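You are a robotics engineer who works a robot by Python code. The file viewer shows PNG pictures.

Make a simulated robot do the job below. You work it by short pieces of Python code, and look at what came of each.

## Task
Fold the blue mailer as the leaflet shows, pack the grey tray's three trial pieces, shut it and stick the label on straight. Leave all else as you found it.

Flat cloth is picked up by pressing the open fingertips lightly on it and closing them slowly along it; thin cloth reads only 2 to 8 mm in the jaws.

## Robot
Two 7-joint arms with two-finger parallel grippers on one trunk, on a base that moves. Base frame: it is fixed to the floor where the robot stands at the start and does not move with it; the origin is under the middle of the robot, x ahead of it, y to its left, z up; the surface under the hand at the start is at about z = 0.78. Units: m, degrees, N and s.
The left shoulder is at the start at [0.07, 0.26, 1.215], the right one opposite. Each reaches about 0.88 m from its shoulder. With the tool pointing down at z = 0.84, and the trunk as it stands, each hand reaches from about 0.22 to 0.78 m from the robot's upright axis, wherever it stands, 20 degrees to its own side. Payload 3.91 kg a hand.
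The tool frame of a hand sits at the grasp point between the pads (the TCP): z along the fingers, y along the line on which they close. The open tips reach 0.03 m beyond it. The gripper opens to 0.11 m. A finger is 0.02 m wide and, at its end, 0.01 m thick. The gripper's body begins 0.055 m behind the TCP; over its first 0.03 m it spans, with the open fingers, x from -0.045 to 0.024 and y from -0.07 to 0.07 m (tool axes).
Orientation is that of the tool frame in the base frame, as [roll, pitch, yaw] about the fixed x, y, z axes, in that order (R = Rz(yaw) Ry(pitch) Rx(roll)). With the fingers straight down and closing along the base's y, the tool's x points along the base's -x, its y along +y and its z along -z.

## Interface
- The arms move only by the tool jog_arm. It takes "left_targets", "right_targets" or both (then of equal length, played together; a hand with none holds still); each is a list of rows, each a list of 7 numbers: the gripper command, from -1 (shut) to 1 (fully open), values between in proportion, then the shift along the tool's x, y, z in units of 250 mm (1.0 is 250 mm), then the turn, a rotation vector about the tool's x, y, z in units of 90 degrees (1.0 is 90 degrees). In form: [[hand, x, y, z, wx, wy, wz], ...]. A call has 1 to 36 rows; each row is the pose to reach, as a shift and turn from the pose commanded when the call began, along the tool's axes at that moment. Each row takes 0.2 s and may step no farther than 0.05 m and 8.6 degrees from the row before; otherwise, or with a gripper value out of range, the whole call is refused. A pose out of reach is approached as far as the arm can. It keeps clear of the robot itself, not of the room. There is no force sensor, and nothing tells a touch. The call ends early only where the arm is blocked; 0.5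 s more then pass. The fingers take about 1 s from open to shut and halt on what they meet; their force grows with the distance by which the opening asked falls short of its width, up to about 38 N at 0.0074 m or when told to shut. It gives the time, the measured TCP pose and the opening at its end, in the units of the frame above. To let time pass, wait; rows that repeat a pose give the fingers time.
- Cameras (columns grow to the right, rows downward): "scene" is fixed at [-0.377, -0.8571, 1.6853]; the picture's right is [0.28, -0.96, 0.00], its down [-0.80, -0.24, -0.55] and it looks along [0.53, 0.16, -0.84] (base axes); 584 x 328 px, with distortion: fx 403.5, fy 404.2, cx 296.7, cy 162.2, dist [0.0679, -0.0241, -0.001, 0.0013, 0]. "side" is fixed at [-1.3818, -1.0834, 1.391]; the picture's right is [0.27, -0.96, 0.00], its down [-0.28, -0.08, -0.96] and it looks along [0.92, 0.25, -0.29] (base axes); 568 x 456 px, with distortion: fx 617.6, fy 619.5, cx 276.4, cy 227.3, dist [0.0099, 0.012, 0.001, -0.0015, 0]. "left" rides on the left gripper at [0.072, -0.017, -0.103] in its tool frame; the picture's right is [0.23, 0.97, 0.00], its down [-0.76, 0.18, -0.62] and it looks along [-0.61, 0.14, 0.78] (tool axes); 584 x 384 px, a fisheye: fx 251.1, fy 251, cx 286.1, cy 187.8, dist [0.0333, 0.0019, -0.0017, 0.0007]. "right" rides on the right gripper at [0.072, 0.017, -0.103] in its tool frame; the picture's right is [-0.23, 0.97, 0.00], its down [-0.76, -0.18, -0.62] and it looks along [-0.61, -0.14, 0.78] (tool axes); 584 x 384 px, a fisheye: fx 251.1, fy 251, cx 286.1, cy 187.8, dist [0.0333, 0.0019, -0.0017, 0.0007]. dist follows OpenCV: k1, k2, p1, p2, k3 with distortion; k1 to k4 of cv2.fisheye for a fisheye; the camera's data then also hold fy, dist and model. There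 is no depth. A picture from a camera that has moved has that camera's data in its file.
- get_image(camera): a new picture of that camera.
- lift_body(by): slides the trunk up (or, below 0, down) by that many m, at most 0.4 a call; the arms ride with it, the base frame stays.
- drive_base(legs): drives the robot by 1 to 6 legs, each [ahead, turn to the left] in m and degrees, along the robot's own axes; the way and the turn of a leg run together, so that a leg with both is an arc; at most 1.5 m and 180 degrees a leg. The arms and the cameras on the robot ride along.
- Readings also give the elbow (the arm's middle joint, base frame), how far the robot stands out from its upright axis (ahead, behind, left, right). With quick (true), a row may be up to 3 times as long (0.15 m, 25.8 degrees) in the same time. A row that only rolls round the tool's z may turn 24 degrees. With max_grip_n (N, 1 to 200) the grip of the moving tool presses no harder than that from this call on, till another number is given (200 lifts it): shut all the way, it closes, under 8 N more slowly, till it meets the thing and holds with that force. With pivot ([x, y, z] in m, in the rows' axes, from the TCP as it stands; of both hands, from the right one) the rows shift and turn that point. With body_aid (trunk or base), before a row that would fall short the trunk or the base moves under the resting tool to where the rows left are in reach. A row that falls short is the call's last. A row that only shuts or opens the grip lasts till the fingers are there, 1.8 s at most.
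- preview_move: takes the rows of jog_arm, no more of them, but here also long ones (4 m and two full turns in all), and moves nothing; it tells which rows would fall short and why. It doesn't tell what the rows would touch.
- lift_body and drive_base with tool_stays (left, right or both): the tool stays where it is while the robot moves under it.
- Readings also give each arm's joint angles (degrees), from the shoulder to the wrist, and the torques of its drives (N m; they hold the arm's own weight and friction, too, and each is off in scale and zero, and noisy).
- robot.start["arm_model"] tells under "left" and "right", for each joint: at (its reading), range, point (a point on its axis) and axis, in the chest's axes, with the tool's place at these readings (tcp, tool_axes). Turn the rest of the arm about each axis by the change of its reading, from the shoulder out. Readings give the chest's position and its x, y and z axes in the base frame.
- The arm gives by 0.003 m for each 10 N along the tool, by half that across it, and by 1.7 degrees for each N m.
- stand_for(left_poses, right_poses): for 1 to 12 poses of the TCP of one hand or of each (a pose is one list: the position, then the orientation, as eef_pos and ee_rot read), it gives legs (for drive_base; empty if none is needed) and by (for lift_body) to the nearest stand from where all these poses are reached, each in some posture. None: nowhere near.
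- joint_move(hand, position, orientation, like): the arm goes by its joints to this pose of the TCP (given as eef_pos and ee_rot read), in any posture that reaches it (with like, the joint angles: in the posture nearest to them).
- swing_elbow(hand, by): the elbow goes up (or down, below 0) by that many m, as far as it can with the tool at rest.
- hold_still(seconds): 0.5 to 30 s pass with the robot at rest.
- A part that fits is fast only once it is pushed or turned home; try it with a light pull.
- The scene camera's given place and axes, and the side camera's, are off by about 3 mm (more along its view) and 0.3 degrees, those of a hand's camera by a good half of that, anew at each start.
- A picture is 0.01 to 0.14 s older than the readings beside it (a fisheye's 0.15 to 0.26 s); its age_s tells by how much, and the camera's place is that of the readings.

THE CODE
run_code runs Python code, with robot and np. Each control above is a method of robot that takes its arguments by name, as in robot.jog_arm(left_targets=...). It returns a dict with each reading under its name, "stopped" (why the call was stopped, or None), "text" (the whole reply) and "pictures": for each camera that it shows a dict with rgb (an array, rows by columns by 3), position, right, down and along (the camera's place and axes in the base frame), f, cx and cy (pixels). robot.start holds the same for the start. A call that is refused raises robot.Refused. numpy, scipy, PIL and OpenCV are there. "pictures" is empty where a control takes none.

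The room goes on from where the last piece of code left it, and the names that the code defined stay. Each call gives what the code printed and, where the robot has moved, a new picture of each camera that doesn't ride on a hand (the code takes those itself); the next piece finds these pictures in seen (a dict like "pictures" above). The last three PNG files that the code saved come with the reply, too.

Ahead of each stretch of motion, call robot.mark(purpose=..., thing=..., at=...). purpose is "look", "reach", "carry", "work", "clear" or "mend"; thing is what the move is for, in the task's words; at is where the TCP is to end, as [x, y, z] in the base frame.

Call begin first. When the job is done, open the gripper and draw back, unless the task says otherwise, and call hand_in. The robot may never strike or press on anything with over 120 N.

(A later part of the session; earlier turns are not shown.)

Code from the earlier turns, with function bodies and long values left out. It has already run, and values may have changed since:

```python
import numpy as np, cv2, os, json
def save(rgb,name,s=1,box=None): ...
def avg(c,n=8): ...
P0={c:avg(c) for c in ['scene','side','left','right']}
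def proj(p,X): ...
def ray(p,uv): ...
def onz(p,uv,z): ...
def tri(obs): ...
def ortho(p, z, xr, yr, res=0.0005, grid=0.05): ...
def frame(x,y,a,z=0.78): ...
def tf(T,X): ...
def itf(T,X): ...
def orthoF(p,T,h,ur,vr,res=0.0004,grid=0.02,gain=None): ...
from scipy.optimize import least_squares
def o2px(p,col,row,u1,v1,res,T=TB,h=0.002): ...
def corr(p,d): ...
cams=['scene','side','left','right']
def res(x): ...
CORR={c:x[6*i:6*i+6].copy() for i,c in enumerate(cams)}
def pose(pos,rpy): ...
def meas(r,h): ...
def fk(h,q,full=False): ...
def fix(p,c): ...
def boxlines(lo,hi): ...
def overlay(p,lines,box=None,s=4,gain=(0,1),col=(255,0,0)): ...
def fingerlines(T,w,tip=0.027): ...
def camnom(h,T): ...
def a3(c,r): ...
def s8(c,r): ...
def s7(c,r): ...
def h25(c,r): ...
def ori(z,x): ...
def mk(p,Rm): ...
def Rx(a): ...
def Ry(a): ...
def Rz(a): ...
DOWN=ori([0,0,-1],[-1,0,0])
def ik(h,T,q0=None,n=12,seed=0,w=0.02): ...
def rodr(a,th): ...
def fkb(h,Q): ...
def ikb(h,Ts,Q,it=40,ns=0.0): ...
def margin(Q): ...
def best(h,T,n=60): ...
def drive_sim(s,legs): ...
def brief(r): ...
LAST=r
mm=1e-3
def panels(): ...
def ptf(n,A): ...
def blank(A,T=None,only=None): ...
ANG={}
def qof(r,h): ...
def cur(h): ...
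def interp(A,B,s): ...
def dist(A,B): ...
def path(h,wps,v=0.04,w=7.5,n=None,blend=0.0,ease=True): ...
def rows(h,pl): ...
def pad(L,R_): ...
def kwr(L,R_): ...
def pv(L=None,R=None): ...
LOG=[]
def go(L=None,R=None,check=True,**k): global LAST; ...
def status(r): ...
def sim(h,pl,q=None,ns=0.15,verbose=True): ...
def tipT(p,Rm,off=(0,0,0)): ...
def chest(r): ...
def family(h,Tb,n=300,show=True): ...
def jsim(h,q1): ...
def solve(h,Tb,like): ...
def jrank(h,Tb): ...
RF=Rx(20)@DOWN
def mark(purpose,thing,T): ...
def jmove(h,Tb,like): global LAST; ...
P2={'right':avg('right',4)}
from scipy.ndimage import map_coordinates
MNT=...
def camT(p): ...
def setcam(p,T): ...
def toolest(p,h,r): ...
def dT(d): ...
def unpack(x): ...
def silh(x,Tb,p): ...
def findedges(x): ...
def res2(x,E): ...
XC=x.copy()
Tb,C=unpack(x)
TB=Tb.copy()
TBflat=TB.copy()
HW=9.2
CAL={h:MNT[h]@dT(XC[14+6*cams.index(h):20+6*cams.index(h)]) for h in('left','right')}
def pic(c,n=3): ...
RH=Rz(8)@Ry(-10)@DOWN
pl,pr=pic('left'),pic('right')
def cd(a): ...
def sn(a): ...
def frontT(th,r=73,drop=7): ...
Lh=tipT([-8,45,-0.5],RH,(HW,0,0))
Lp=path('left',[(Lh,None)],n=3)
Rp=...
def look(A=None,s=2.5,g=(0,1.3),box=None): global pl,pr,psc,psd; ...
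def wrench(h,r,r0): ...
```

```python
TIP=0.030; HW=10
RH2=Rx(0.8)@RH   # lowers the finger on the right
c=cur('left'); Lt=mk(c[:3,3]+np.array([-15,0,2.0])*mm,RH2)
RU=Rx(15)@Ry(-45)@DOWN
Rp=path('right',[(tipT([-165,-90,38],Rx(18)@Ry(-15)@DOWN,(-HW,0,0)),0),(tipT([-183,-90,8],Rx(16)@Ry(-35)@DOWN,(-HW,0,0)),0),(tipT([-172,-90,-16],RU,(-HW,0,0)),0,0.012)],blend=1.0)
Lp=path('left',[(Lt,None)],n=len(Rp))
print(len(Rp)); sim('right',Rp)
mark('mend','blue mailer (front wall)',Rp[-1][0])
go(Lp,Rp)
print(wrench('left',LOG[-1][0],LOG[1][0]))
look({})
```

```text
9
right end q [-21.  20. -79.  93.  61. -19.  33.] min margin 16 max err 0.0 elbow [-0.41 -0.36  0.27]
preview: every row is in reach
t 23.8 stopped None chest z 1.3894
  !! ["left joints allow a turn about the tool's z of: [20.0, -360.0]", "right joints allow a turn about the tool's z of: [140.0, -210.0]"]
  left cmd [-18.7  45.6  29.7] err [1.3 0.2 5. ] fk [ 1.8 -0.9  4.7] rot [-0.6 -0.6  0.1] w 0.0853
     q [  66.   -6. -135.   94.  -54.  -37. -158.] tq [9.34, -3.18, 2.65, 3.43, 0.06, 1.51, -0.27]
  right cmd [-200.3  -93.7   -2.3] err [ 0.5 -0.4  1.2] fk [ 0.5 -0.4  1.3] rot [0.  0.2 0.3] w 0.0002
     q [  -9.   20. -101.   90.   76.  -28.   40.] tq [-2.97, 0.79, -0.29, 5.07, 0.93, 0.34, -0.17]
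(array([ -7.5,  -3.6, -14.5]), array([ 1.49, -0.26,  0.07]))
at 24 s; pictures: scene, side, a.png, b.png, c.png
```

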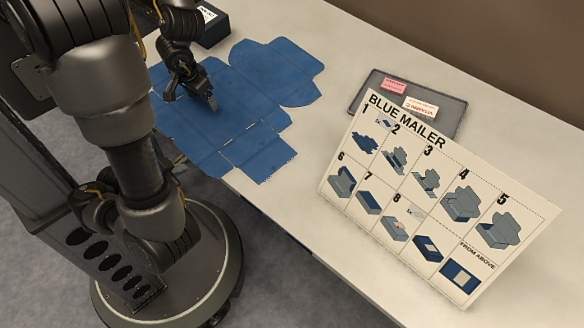

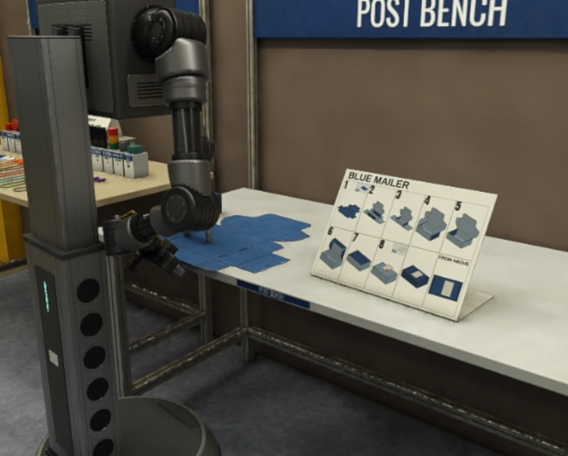

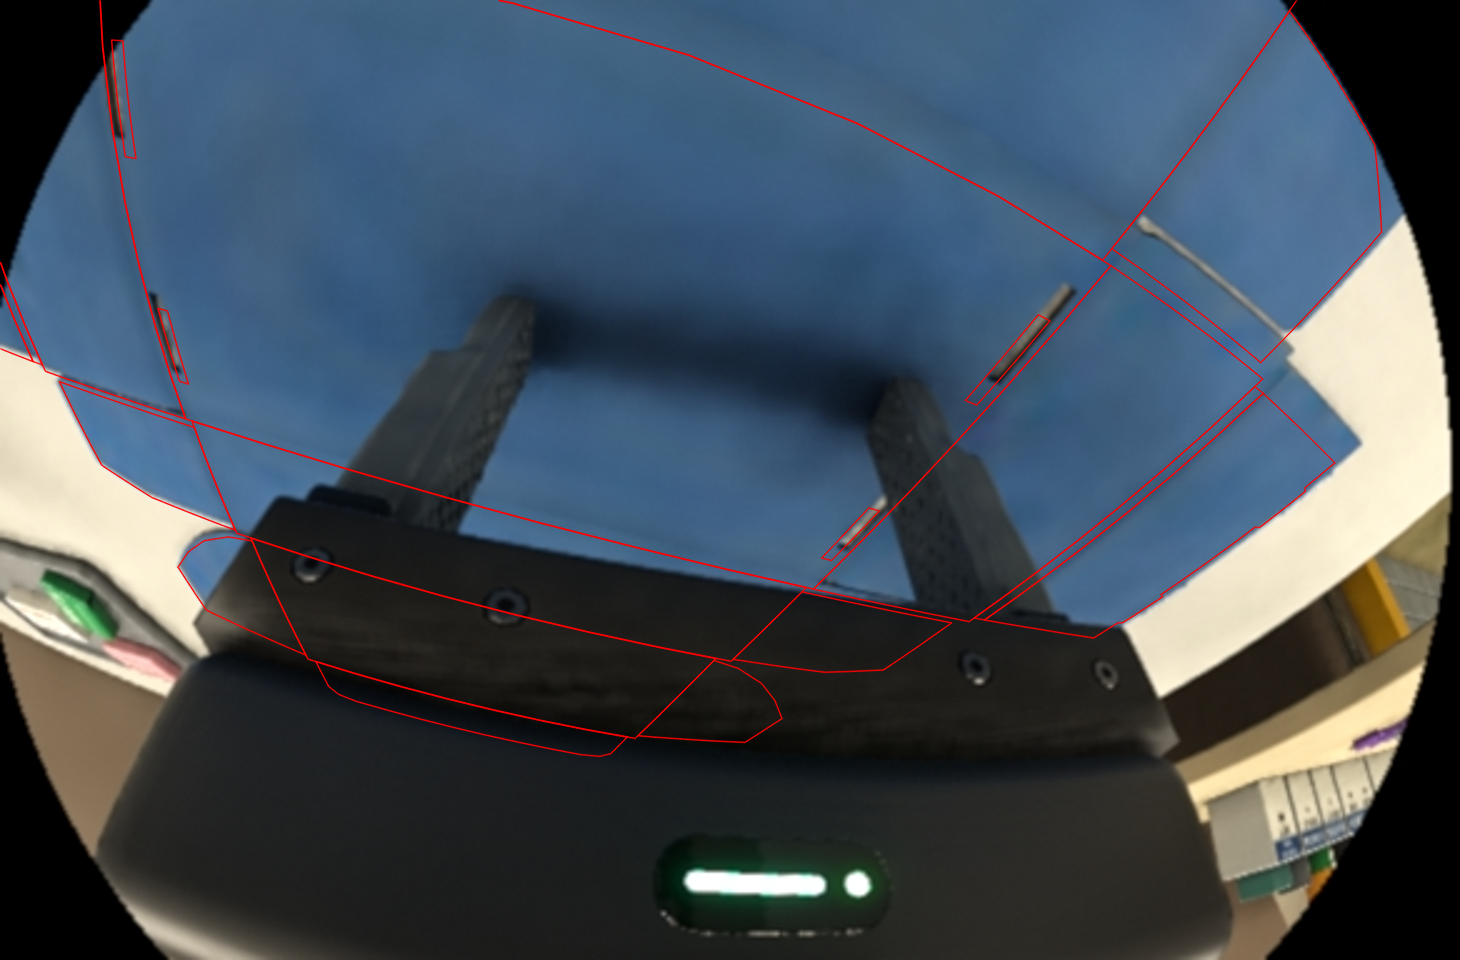

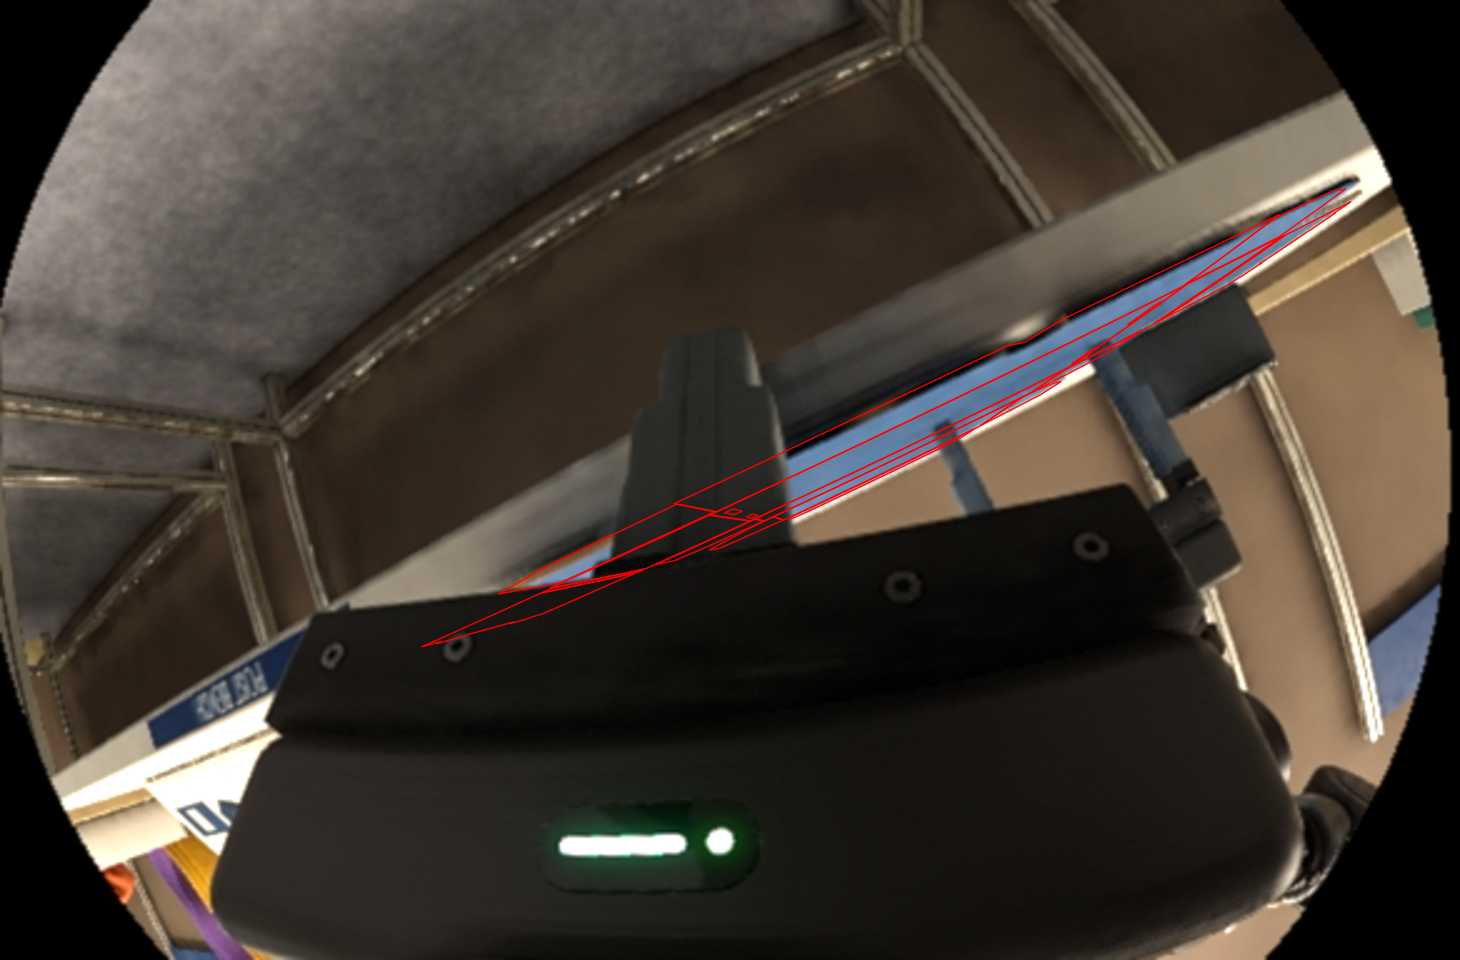

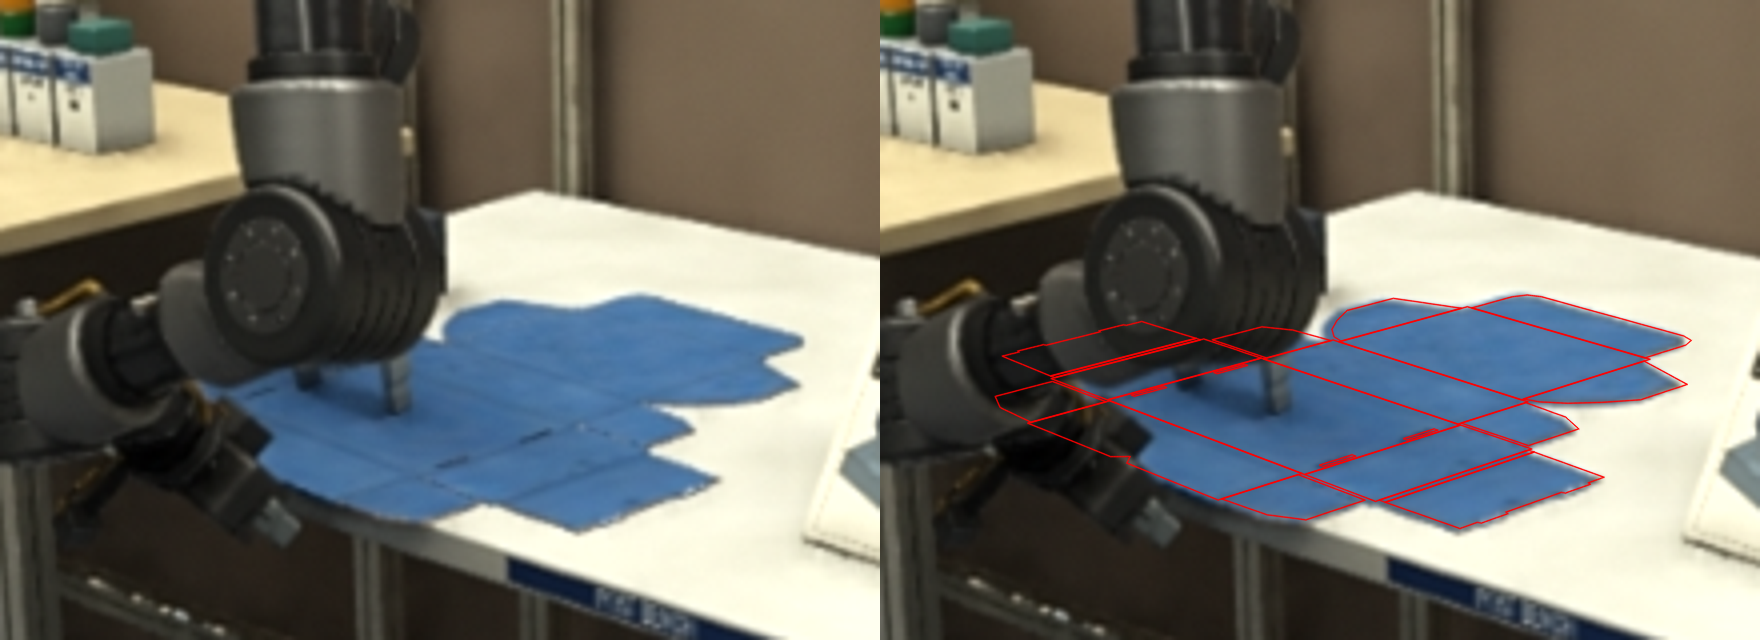

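```python
def panels():
    Pn={}
    def add(n,par,out,hp,d,free): Pn[n]=(par,np.array([[u*mm,v*mm,0.0025] for u,v in out+out[:1]]),None if hp is None else np.array([hp[0]*mm,hp[1]*mm,0.0015]),None if d is None else np.cross([d[0],d[1],0],[0,0,1.])); FREE[n]=free
    add('base',None,[(76.5,120),(76.5,-120),(-76.5,-120),(-76.5,120)],None,None,[])
    add('F','base',[(-76.5,117),(-152,117),(-152,10),(-145,7),(-141.5,0),(-145,-7),(-152,-10),(-152,-117),(-76.5,-117)],(-76.5,0),(-1,0),[1,6])
    add('B','base',[(76.5,117),(151.5,117),(151.5,-117),(76.5,-117)],(76.5,0),(1,0),[])
    add('lid','B',[(151.5,109.5),(299.5,109.5),(299.5,-109.5),(151.5,-109.5)],(151.5,0),(1,0),[])
    add('tuck','lid',[(299.5,104.5),(350,104.5),(363,99),(369,86),(369,-86),(363,-99),(350,-104.5),(299.5,-104.5)],(299.5,0),(1,0),[0,3,6])
    for s,k in((1,'L'),(-1,'R')):
        for e,w in((-1,'F'),(1,'B')):
            add('e'+w+k,w,[(e*80,s*117),(e*80,s*189.7),(e*133.5,s*189.7),(e*146,s*164),(e*149.5,s*117)],(0,s*117),(0,s),[1,2,3])
        add('o'+k,'base',[(76.5,s*120),(76.5,s*196),(-76.5,s*196),(-76.5,s*120)],(0,s*120),(0,s),[0,2])
        add('s'+k,'o'+k,[(73,s*196),(73,s*202),(-73,s*202),(-73,s*196)],(0,s*196),(0,s),[])
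        add('i'+k,'s'+k,[(73,s*202),(70.7,s*275.7),(54,s*275.7),(53,s*278.5),(28,s*278.5),(27,s*275.7),(-27,s*275.7),(-28,s*278.5),(-53,s*278.5),(-54,s*275.7),(-70.7,s*275.7),(-73,s*202)],(0,s*202),(0,s),[0,1,5,9,10])
        add('d'+k,'lid',[(154,s*109.5),(157,s*123),(170,s*141.5),(190,s*159),(216,s*175.3),(271,s*175.3),(292,s*109.5)],(0,s*109.5),(0,s),[3,4,5])
        for e in(-1,1): add('slot%s%d'%(k,e),'base',[(e*25,s*112),(e*56,s*112),(e*56,s*116),(e*25,s*116)],None,None,[])
    return Pn
FREE={}; PN=panels()
def samples(only=None):
    out=[]
    for n in PN:
        if only and n not in only: continue
        o=PN[n][1]; cen=o[:-1].mean(0)
        for i in FREE[n]:
            a,b=o[i],o[i+1]; L=np.linalg.norm(b-a); t=(b-a)/L; nn=np.cross(t,[0,0,1.]); nn*=np.sign(nn@(a-cen))
            for s in np.linspace(.003,L-.003,max(2,int(L/.007))): out.append((n,a+t*s,t,nn))
    return out
def fit(pics,A,free=(),pose_=True,only=None,rng=(9,6,4),T0=None,upd=True,bright=120):
    global TB
    T0=TB if T0 is None else T0; Sm=samples(only); names=[s[0] for s in Sm]; Xs=np.array([s[1] for s in Sm]); Ts=np.array([s[2] for s in Sm]); Ns=np.array([s[3] for s in Sm])
    def geo(x,p):
        T=T0@mk([x[0]*mm,x[1]*mm,0],Rz(x[2])); B=dict(A); B.update(zip(free,x[3:])); M={n:T@ptf(n,B) for n in set(names)}
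        Ms=np.array([M[n] for n in names]); ap=lambda V:np.einsum('nij,nj->ni',Ms[:,:3,:3],V)
        X=ap(Xs)+Ms[:,:3,3]; n3=ap(Ns); t3=ap(Ts); z3=Ms[:,:3,2]; c=p['position']-X
        low=((c*n3).sum(1)>0)==((c*z3).sum(1)>0)
        return X-z3*0.0025*low[:,None],t3,n3,T,B
    x=np.r_[0,0,0,[A.get(k,0) for k in free]].astype(float); x0=x.copy()
    for R_ in rng:
        E=[]
        for p in pics:
            X,t3,n3,_,_=geo(x,p); uv=proj(p,X); tt=proj(p,X+t3*mm)-uv; nn=np.c_[tt[:,1],-tt[:,0]]; nn/=np.linalg.norm(nn,axis=1)[:,None]+1e-9
            nn*=np.sign((nn*(proj(p,X+n3*mm)-uv)).sum(1))[:,None]; ts=np.arange(-R_,R_+.01,.25); idx=[];pts=[];ns=[]
            for i in range(len(uv)):
                q=uv[i]+ts[:,None]*nn[i]
                if not np.isfinite(q).all() or q.min()<1 or q[:,0].max()>p['rgb'].shape[1]-2 or q[:,1].max()>p['rgb'].shape[0]-2: continue
                pr_=np.array([map_coordinates(p['rgb'][...,k],[q[:,1],q[:,0]],order=1) for k in range(3)]); a=pr_[:,:4].mean(1); b=pr_[:,-4:].mean(1)
                if a[2]-a[0]<18 or b[0]<bright or b[2]-b[0]>5: continue
                f=(pr_[0]-a[0])/(b[0]-a[0]); k=np.where(f<0.5)[0].max()
                if k>=len(ts)-1: continue
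                idx.append(i); pts.append(uv[i]+(ts[k]+.25*(0.5-f[k])/(f[k+1]-f[k]))*nn[i]); ns.append(nn[i])
            E.append((np.array(idx,int),np.array(pts).reshape(-1,2),np.array(ns).reshape(-1,2)))
        def f(x):
            out=[((proj(p,geo(x,p)[0][i])-q)*n).sum(1)/0.6 for p,(i,q,n) in zip(pics,E) if len(i)]
            return np.concatenate(out+[(x[:3]-x0[:3])/(np.array([20,20,5.]) if pose_ else 1e-3),(x[3:]-x0[3:])/20])
        s=least_squares(f,x,loss='cauchy'); x=s.x
    sd=np.sqrt(np.diag(np.linalg.inv(s.jac.T@s.jac))); _,_,_,T,B=geo(x,pics[0])
    print('fit n',[len(e[0]) for e in E],'shift',x[:3].round(1),sd[:3].round(1),{k:(round(x[3+i],1),round(sd[3+i],1)) for i,k in enumerate(free)},'med res',np.median(np.abs(s.fun)).round(2))
    if upd: TB=T; A.update(B)
    return T,B
fit([pl,psc,psd],ANG,('F',),T0=TB@mk([-.011,0,0],Rz(0.8)))
print((itf(TBflat,TB[:3,3])*1e3).round(1))
EDGE=[onz(corr(P0['scene'],CORR['scene']),a3(*uv),0.78) for uv in [(267,215),(720,586)]]
e=itf(TB,EDGE); print('table edge at v=-80,-100',[round(np.interp(v,e[::-1,1],e[::-1,0])*1e3,1) for v in(-.08,-.1)])
ANG['F']=0
save(overlay(pl,blank(ANG),None,2.5),'a.png'); save(orthoF(psc,TB,0.002,(-0.18,0.40),(-0.31,0.33),0.0006,gain=(10,1.3)),'b.png')
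print((cur('right')[:3,3]*1e3).round(1),(tf(cur('right'),[-.01,0,.03])*1e3).round(1))
```

```text
fit n [60, 149, 106] shift [ 2.8 -1.6  0.2] [0.2 0.3 0. ] {'F': (np.float64(4.7), np.float64(0.8))} med res 0.3
[-8.2 -1.6  0. ]
table edge at v=-80,-100 [np.float64(-138.4), np.float64(-136.9)]
[-193.7  -88.6   -2.3] [-165.4  -85.5  -16. ]
at 24 s; pictures: a.png, b.png
```

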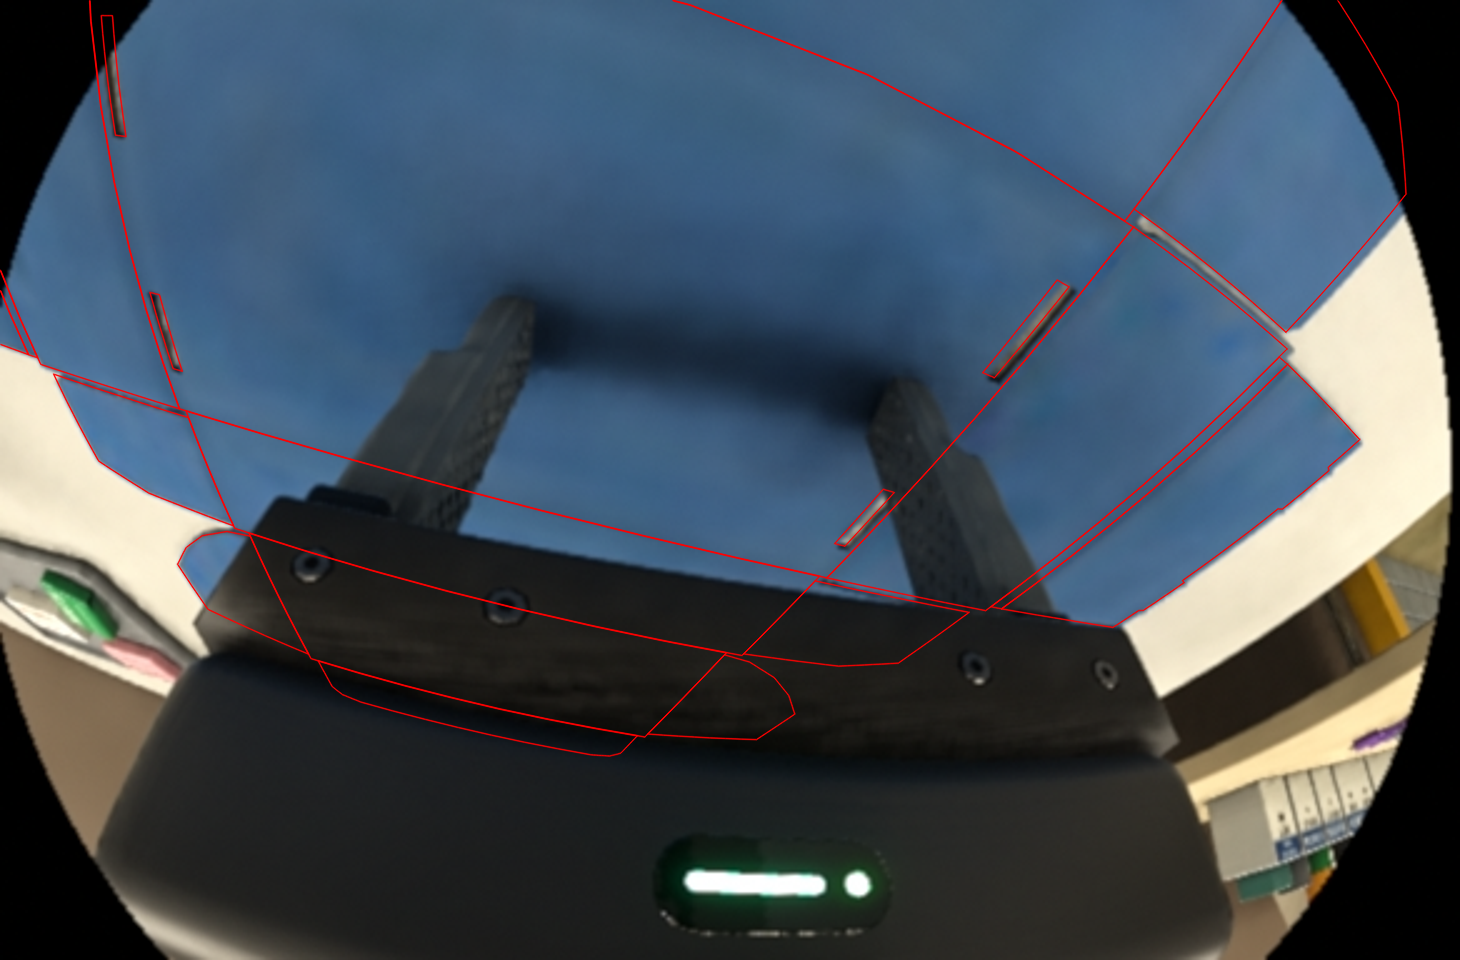

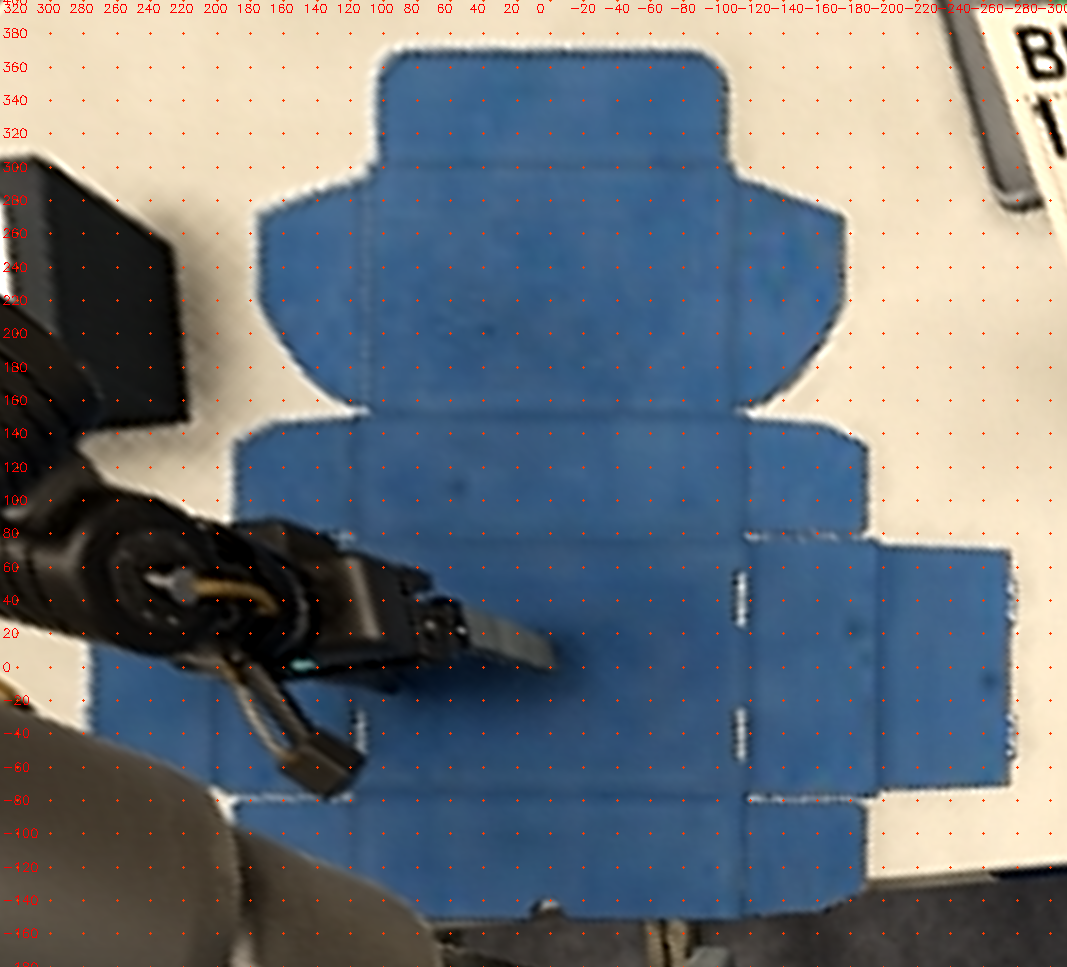

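```python
def fT(psi,r,pitch,v=-90): return tipT([-76.5-r*cd(psi),v,1.5+r*sn(psi)],Rx(15)@Ry(-pitch)@DOWN,(-HW,0,0))
w=[(tipT([-143,-90,-13],RU,(-HW,0,0)),0,0.012)]+[(fT(p,r_,pt),0,0.011) for p,r_,pt in [(-3,66,45),(8,65,45),(20,64,45),(35,63,45),(50,62,42),(65,61,38),(80,60,34),(95,60,30),(104,60,28),(111,60,26)]]
Rp=path('right',w)
Rp+=[Rp[-1]]+[(fT(p,60,26),0) for p in(106,96,84,74,70)]
print(len(Rp)); mark('work','blue mailer (front wall)',Rp[-1][0])
go(None,Rp)
ANG['F']=85; look()
```

```text
22
preview: every row is in reach
t 28.6 stopped None chest z 1.3892
  !! ["right joints allow a turn about the tool's z of: [170.0, -200.0]"]
  left cmd [-9.7 47.4 29.7] err [0.9 0.  5. ] fk [ 1.5 -0.8  4.5] rot [-0.6 -0.5  0.1] w 0.0853
     q [  66.   -6. -135.   94.  -54.  -37. -158.] tq [10.39, -2.25, 2.78, 3.67, 0.14, 1.24, -0.28]
  right cmd [-119.2  -95.8   79.7] err [ 1.3 -0.9  2.2] fk [-1.3 -1.   1.2] rot [ 0.   0.2 -0.1] w 0.0002
     q [ -5.  27. -83. 122.  62. -61.  23.] tq [1.19, 2.75, 2.11, 6.55, 0.34, 0.47, -0.21]
at 29 s; pictures: scene, side, a.png, b.png, c.png
```

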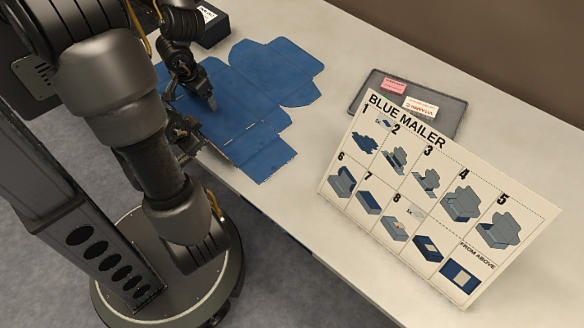

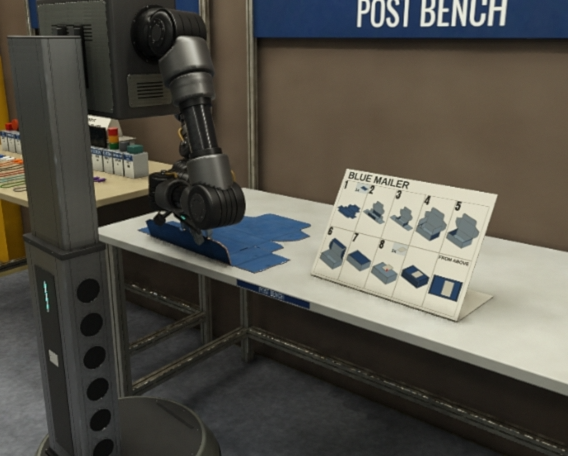

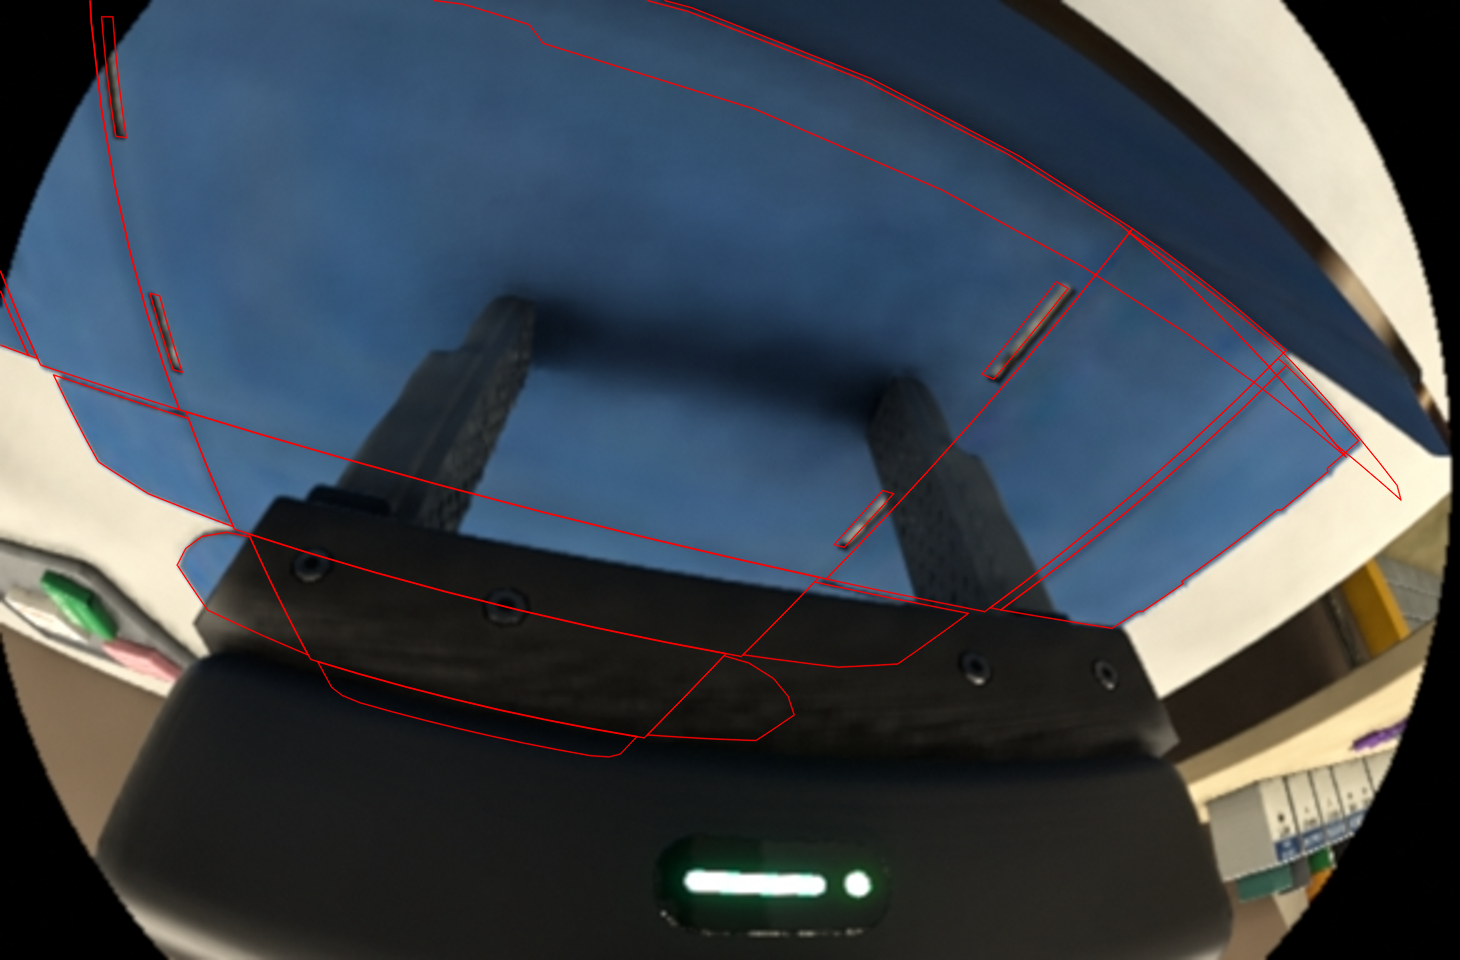

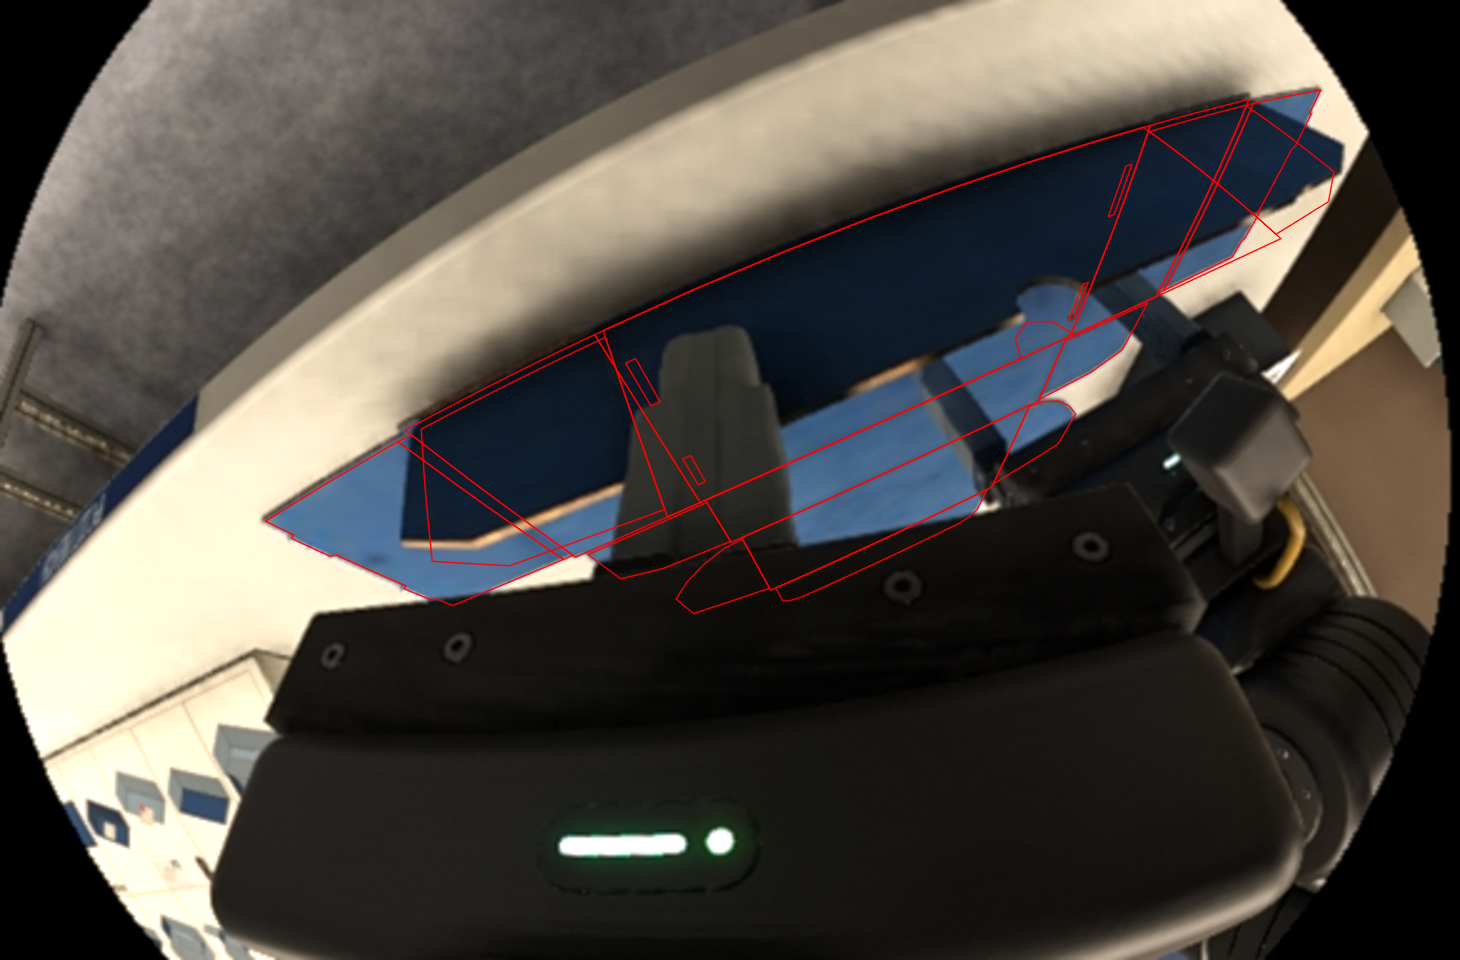

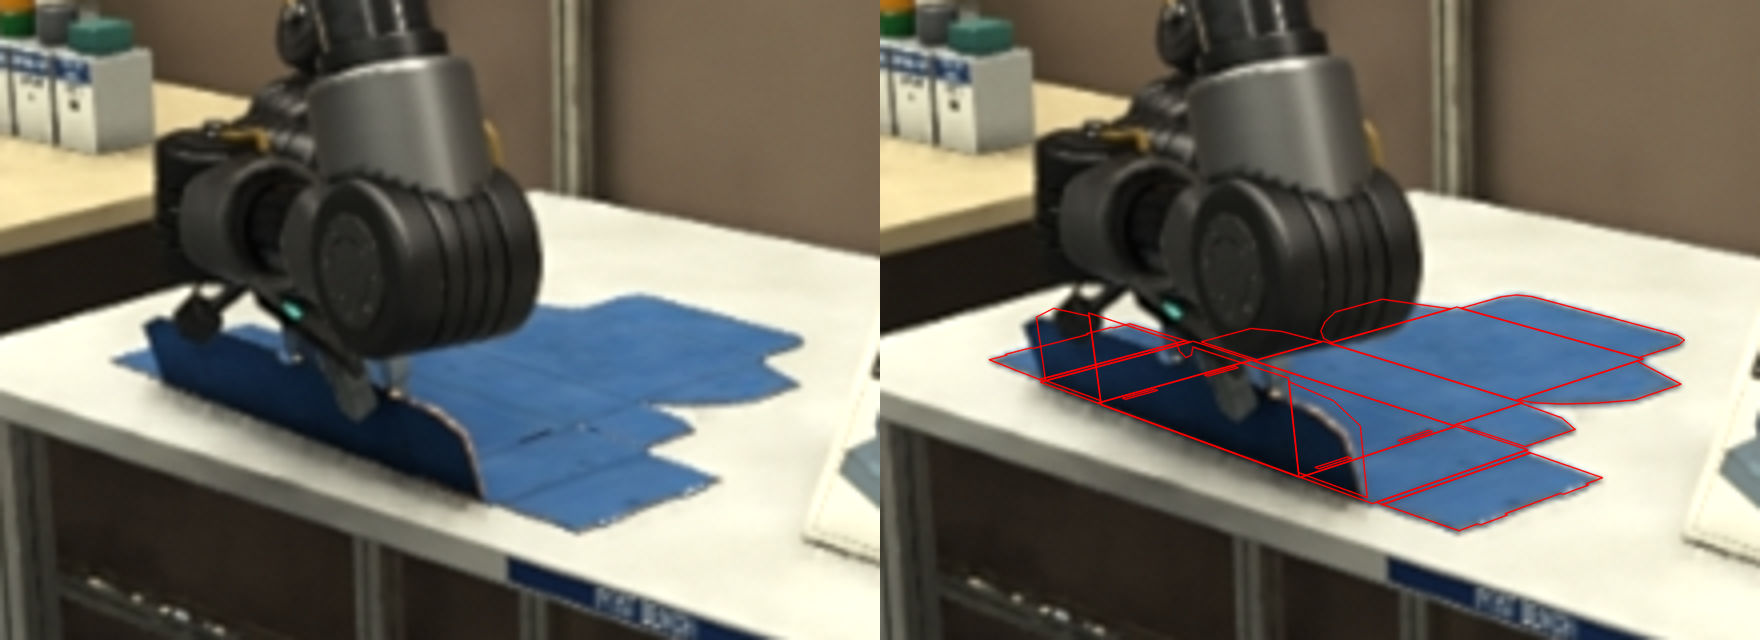

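```python
ANG['F']=71
fit([pl,pr,psd,psc],ANG,('F',),rng=(6,4))
Tt=np.linalg.inv(TB)@pr['tool']; e=tf(Tt,[-.01,0,.03])*1e3; print(e, np.degrees(np.arctan2(e[2]-1.5,-(e[0]+76.5))))
print(wrench('left',LOG[-1][0],LOG[-2][0]))
fl=[tf(pr['tool'],l) for l in boxlines([-.01,-.0095,0],[.01,.0095,.03])]
save(overlay(pr,blank(ANG,only=['F','eFR','eFL'])+[(l,(0,255,0)) for l in fl],(140,60,460,250),5,(0,2)),'a.png')
save(overlay(pl,blank(ANG,only=['F','eFR','eFL']),(380,0,584,200),5,(0,2)),'b.png')
```

```text
fit n [59, 80, 118, 144] shift [-0.4  0.   0. ] [0.2 0.2 0. ] {'F': (np.float64(74.5), np.float64(0.3))} med res 0.31
[-97.16184321 -90.82538243  59.16915658] 70.28829225928439
(array([0.9, 3.3, 2.9]), array([-1.13,  0.13, -0.21]))
at 29 s; pictures: a.png, b.png
```

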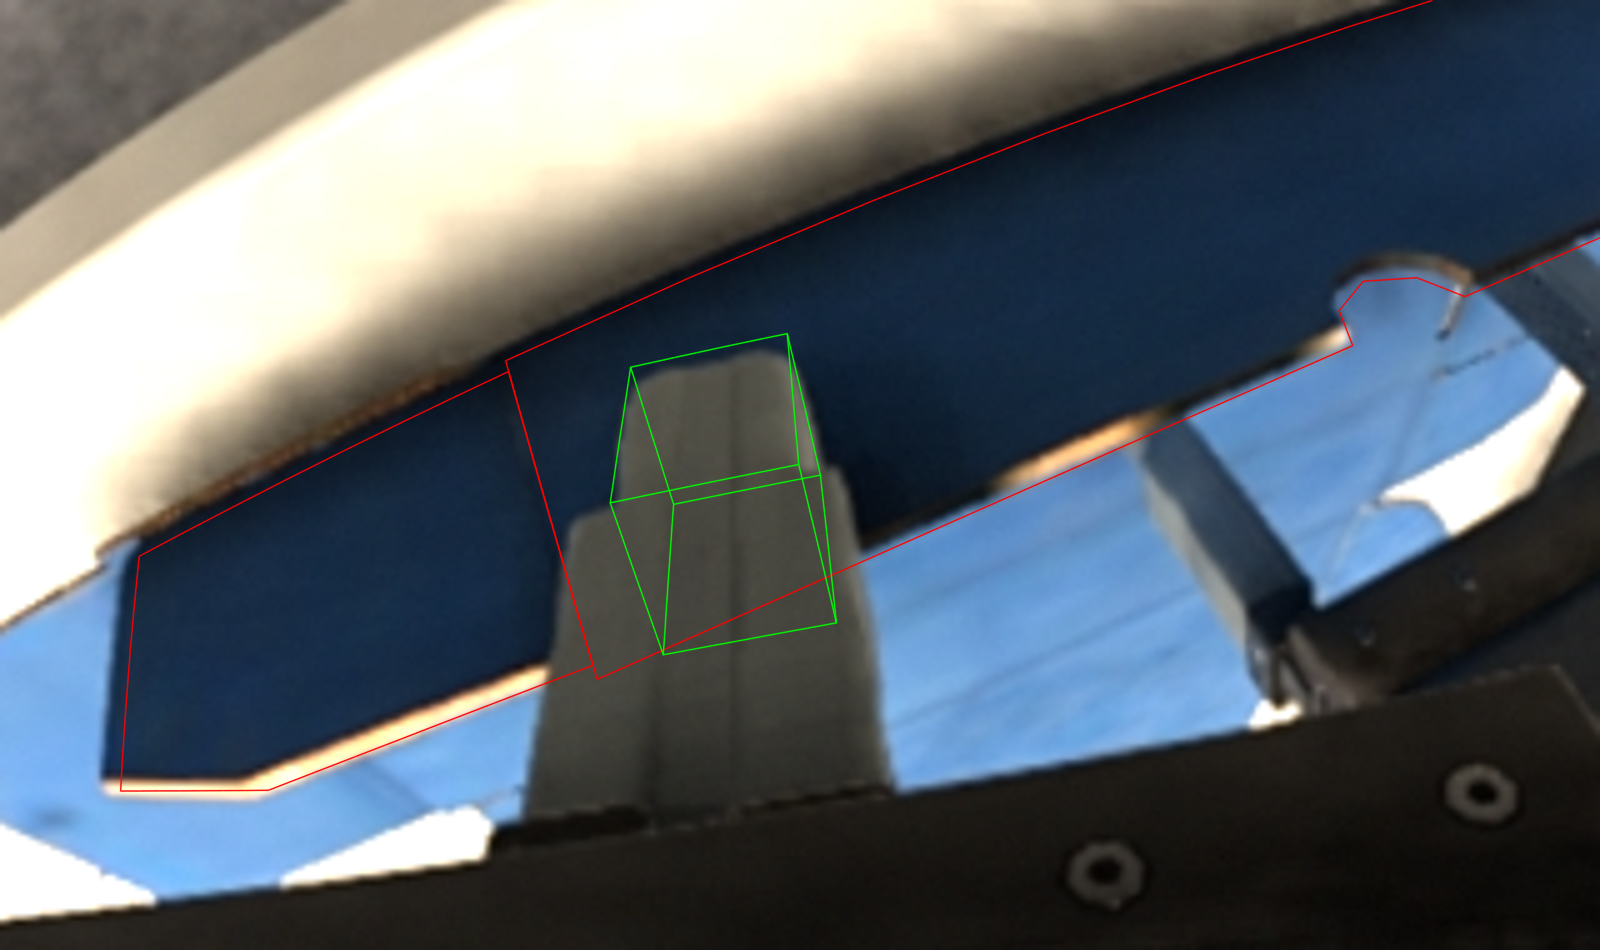

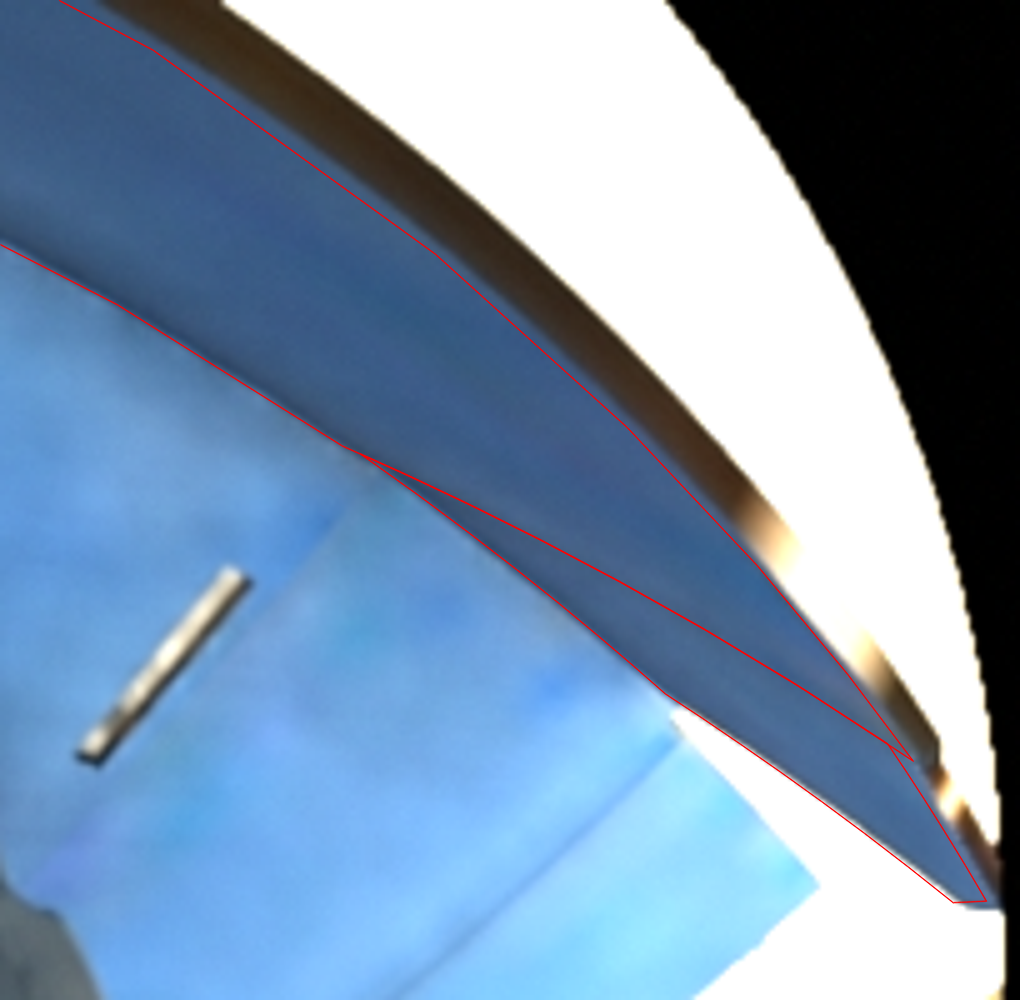

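```python
Rp=[(fT(p,60,26),0) for p in(76,88,101,112,119,123,123,123,123,117,104,88,74,64,60)]
mark('work','blue mailer (front wall)',Rp[-1][0])
go(None,Rp)
ANG['F']=84; look()
fit([pl,pr,psd,psc],ANG,('F',),rng=(12,6,4))
save(overlay(pr,blank(ANG),None,2.5,(0,1.4)),'b.png')
```

```text
preview: every row is in reach
t 32.0 stopped None chest z 1.3899
  !! ["right joints allow a turn about the tool's z of: [160.0, -200.0]"]
  left cmd [-9.3 47.4 29.7] err [ 0.8 -0.   5. ] fk [ 1.  -1.2  4.6] rot [-0.6 -0.5  0.1] w 0.0853
     q [  66.   -6. -135.   94.  -54.  -37. -159.] tq [10.01, -2.35, 2.77, 3.22, 0.09, 1.26, -0.25]
  right cmd [-128.6  -95.8   75.3] err [ 1.2 -0.2 -0.4] fk [ 0.  -1.3  0.3] rot [ 0.   0.2 -0.1] w 0.0002
     q [ -5.  28. -85. 121.  63. -60.  24.] tq [-0.08, 2.09, 2.2, 5.62, 0.27, 0.27, -0.18]
fit n [52, 55, 96, 144] shift [-0.1 -0.3  0.1] [0.2 0.2 0. ] {'F': (np.float64(94.1), np.float64(1.1))} med res 0.38
at 32 s; pictures: scene, side, a.png, c.png, b.png
```

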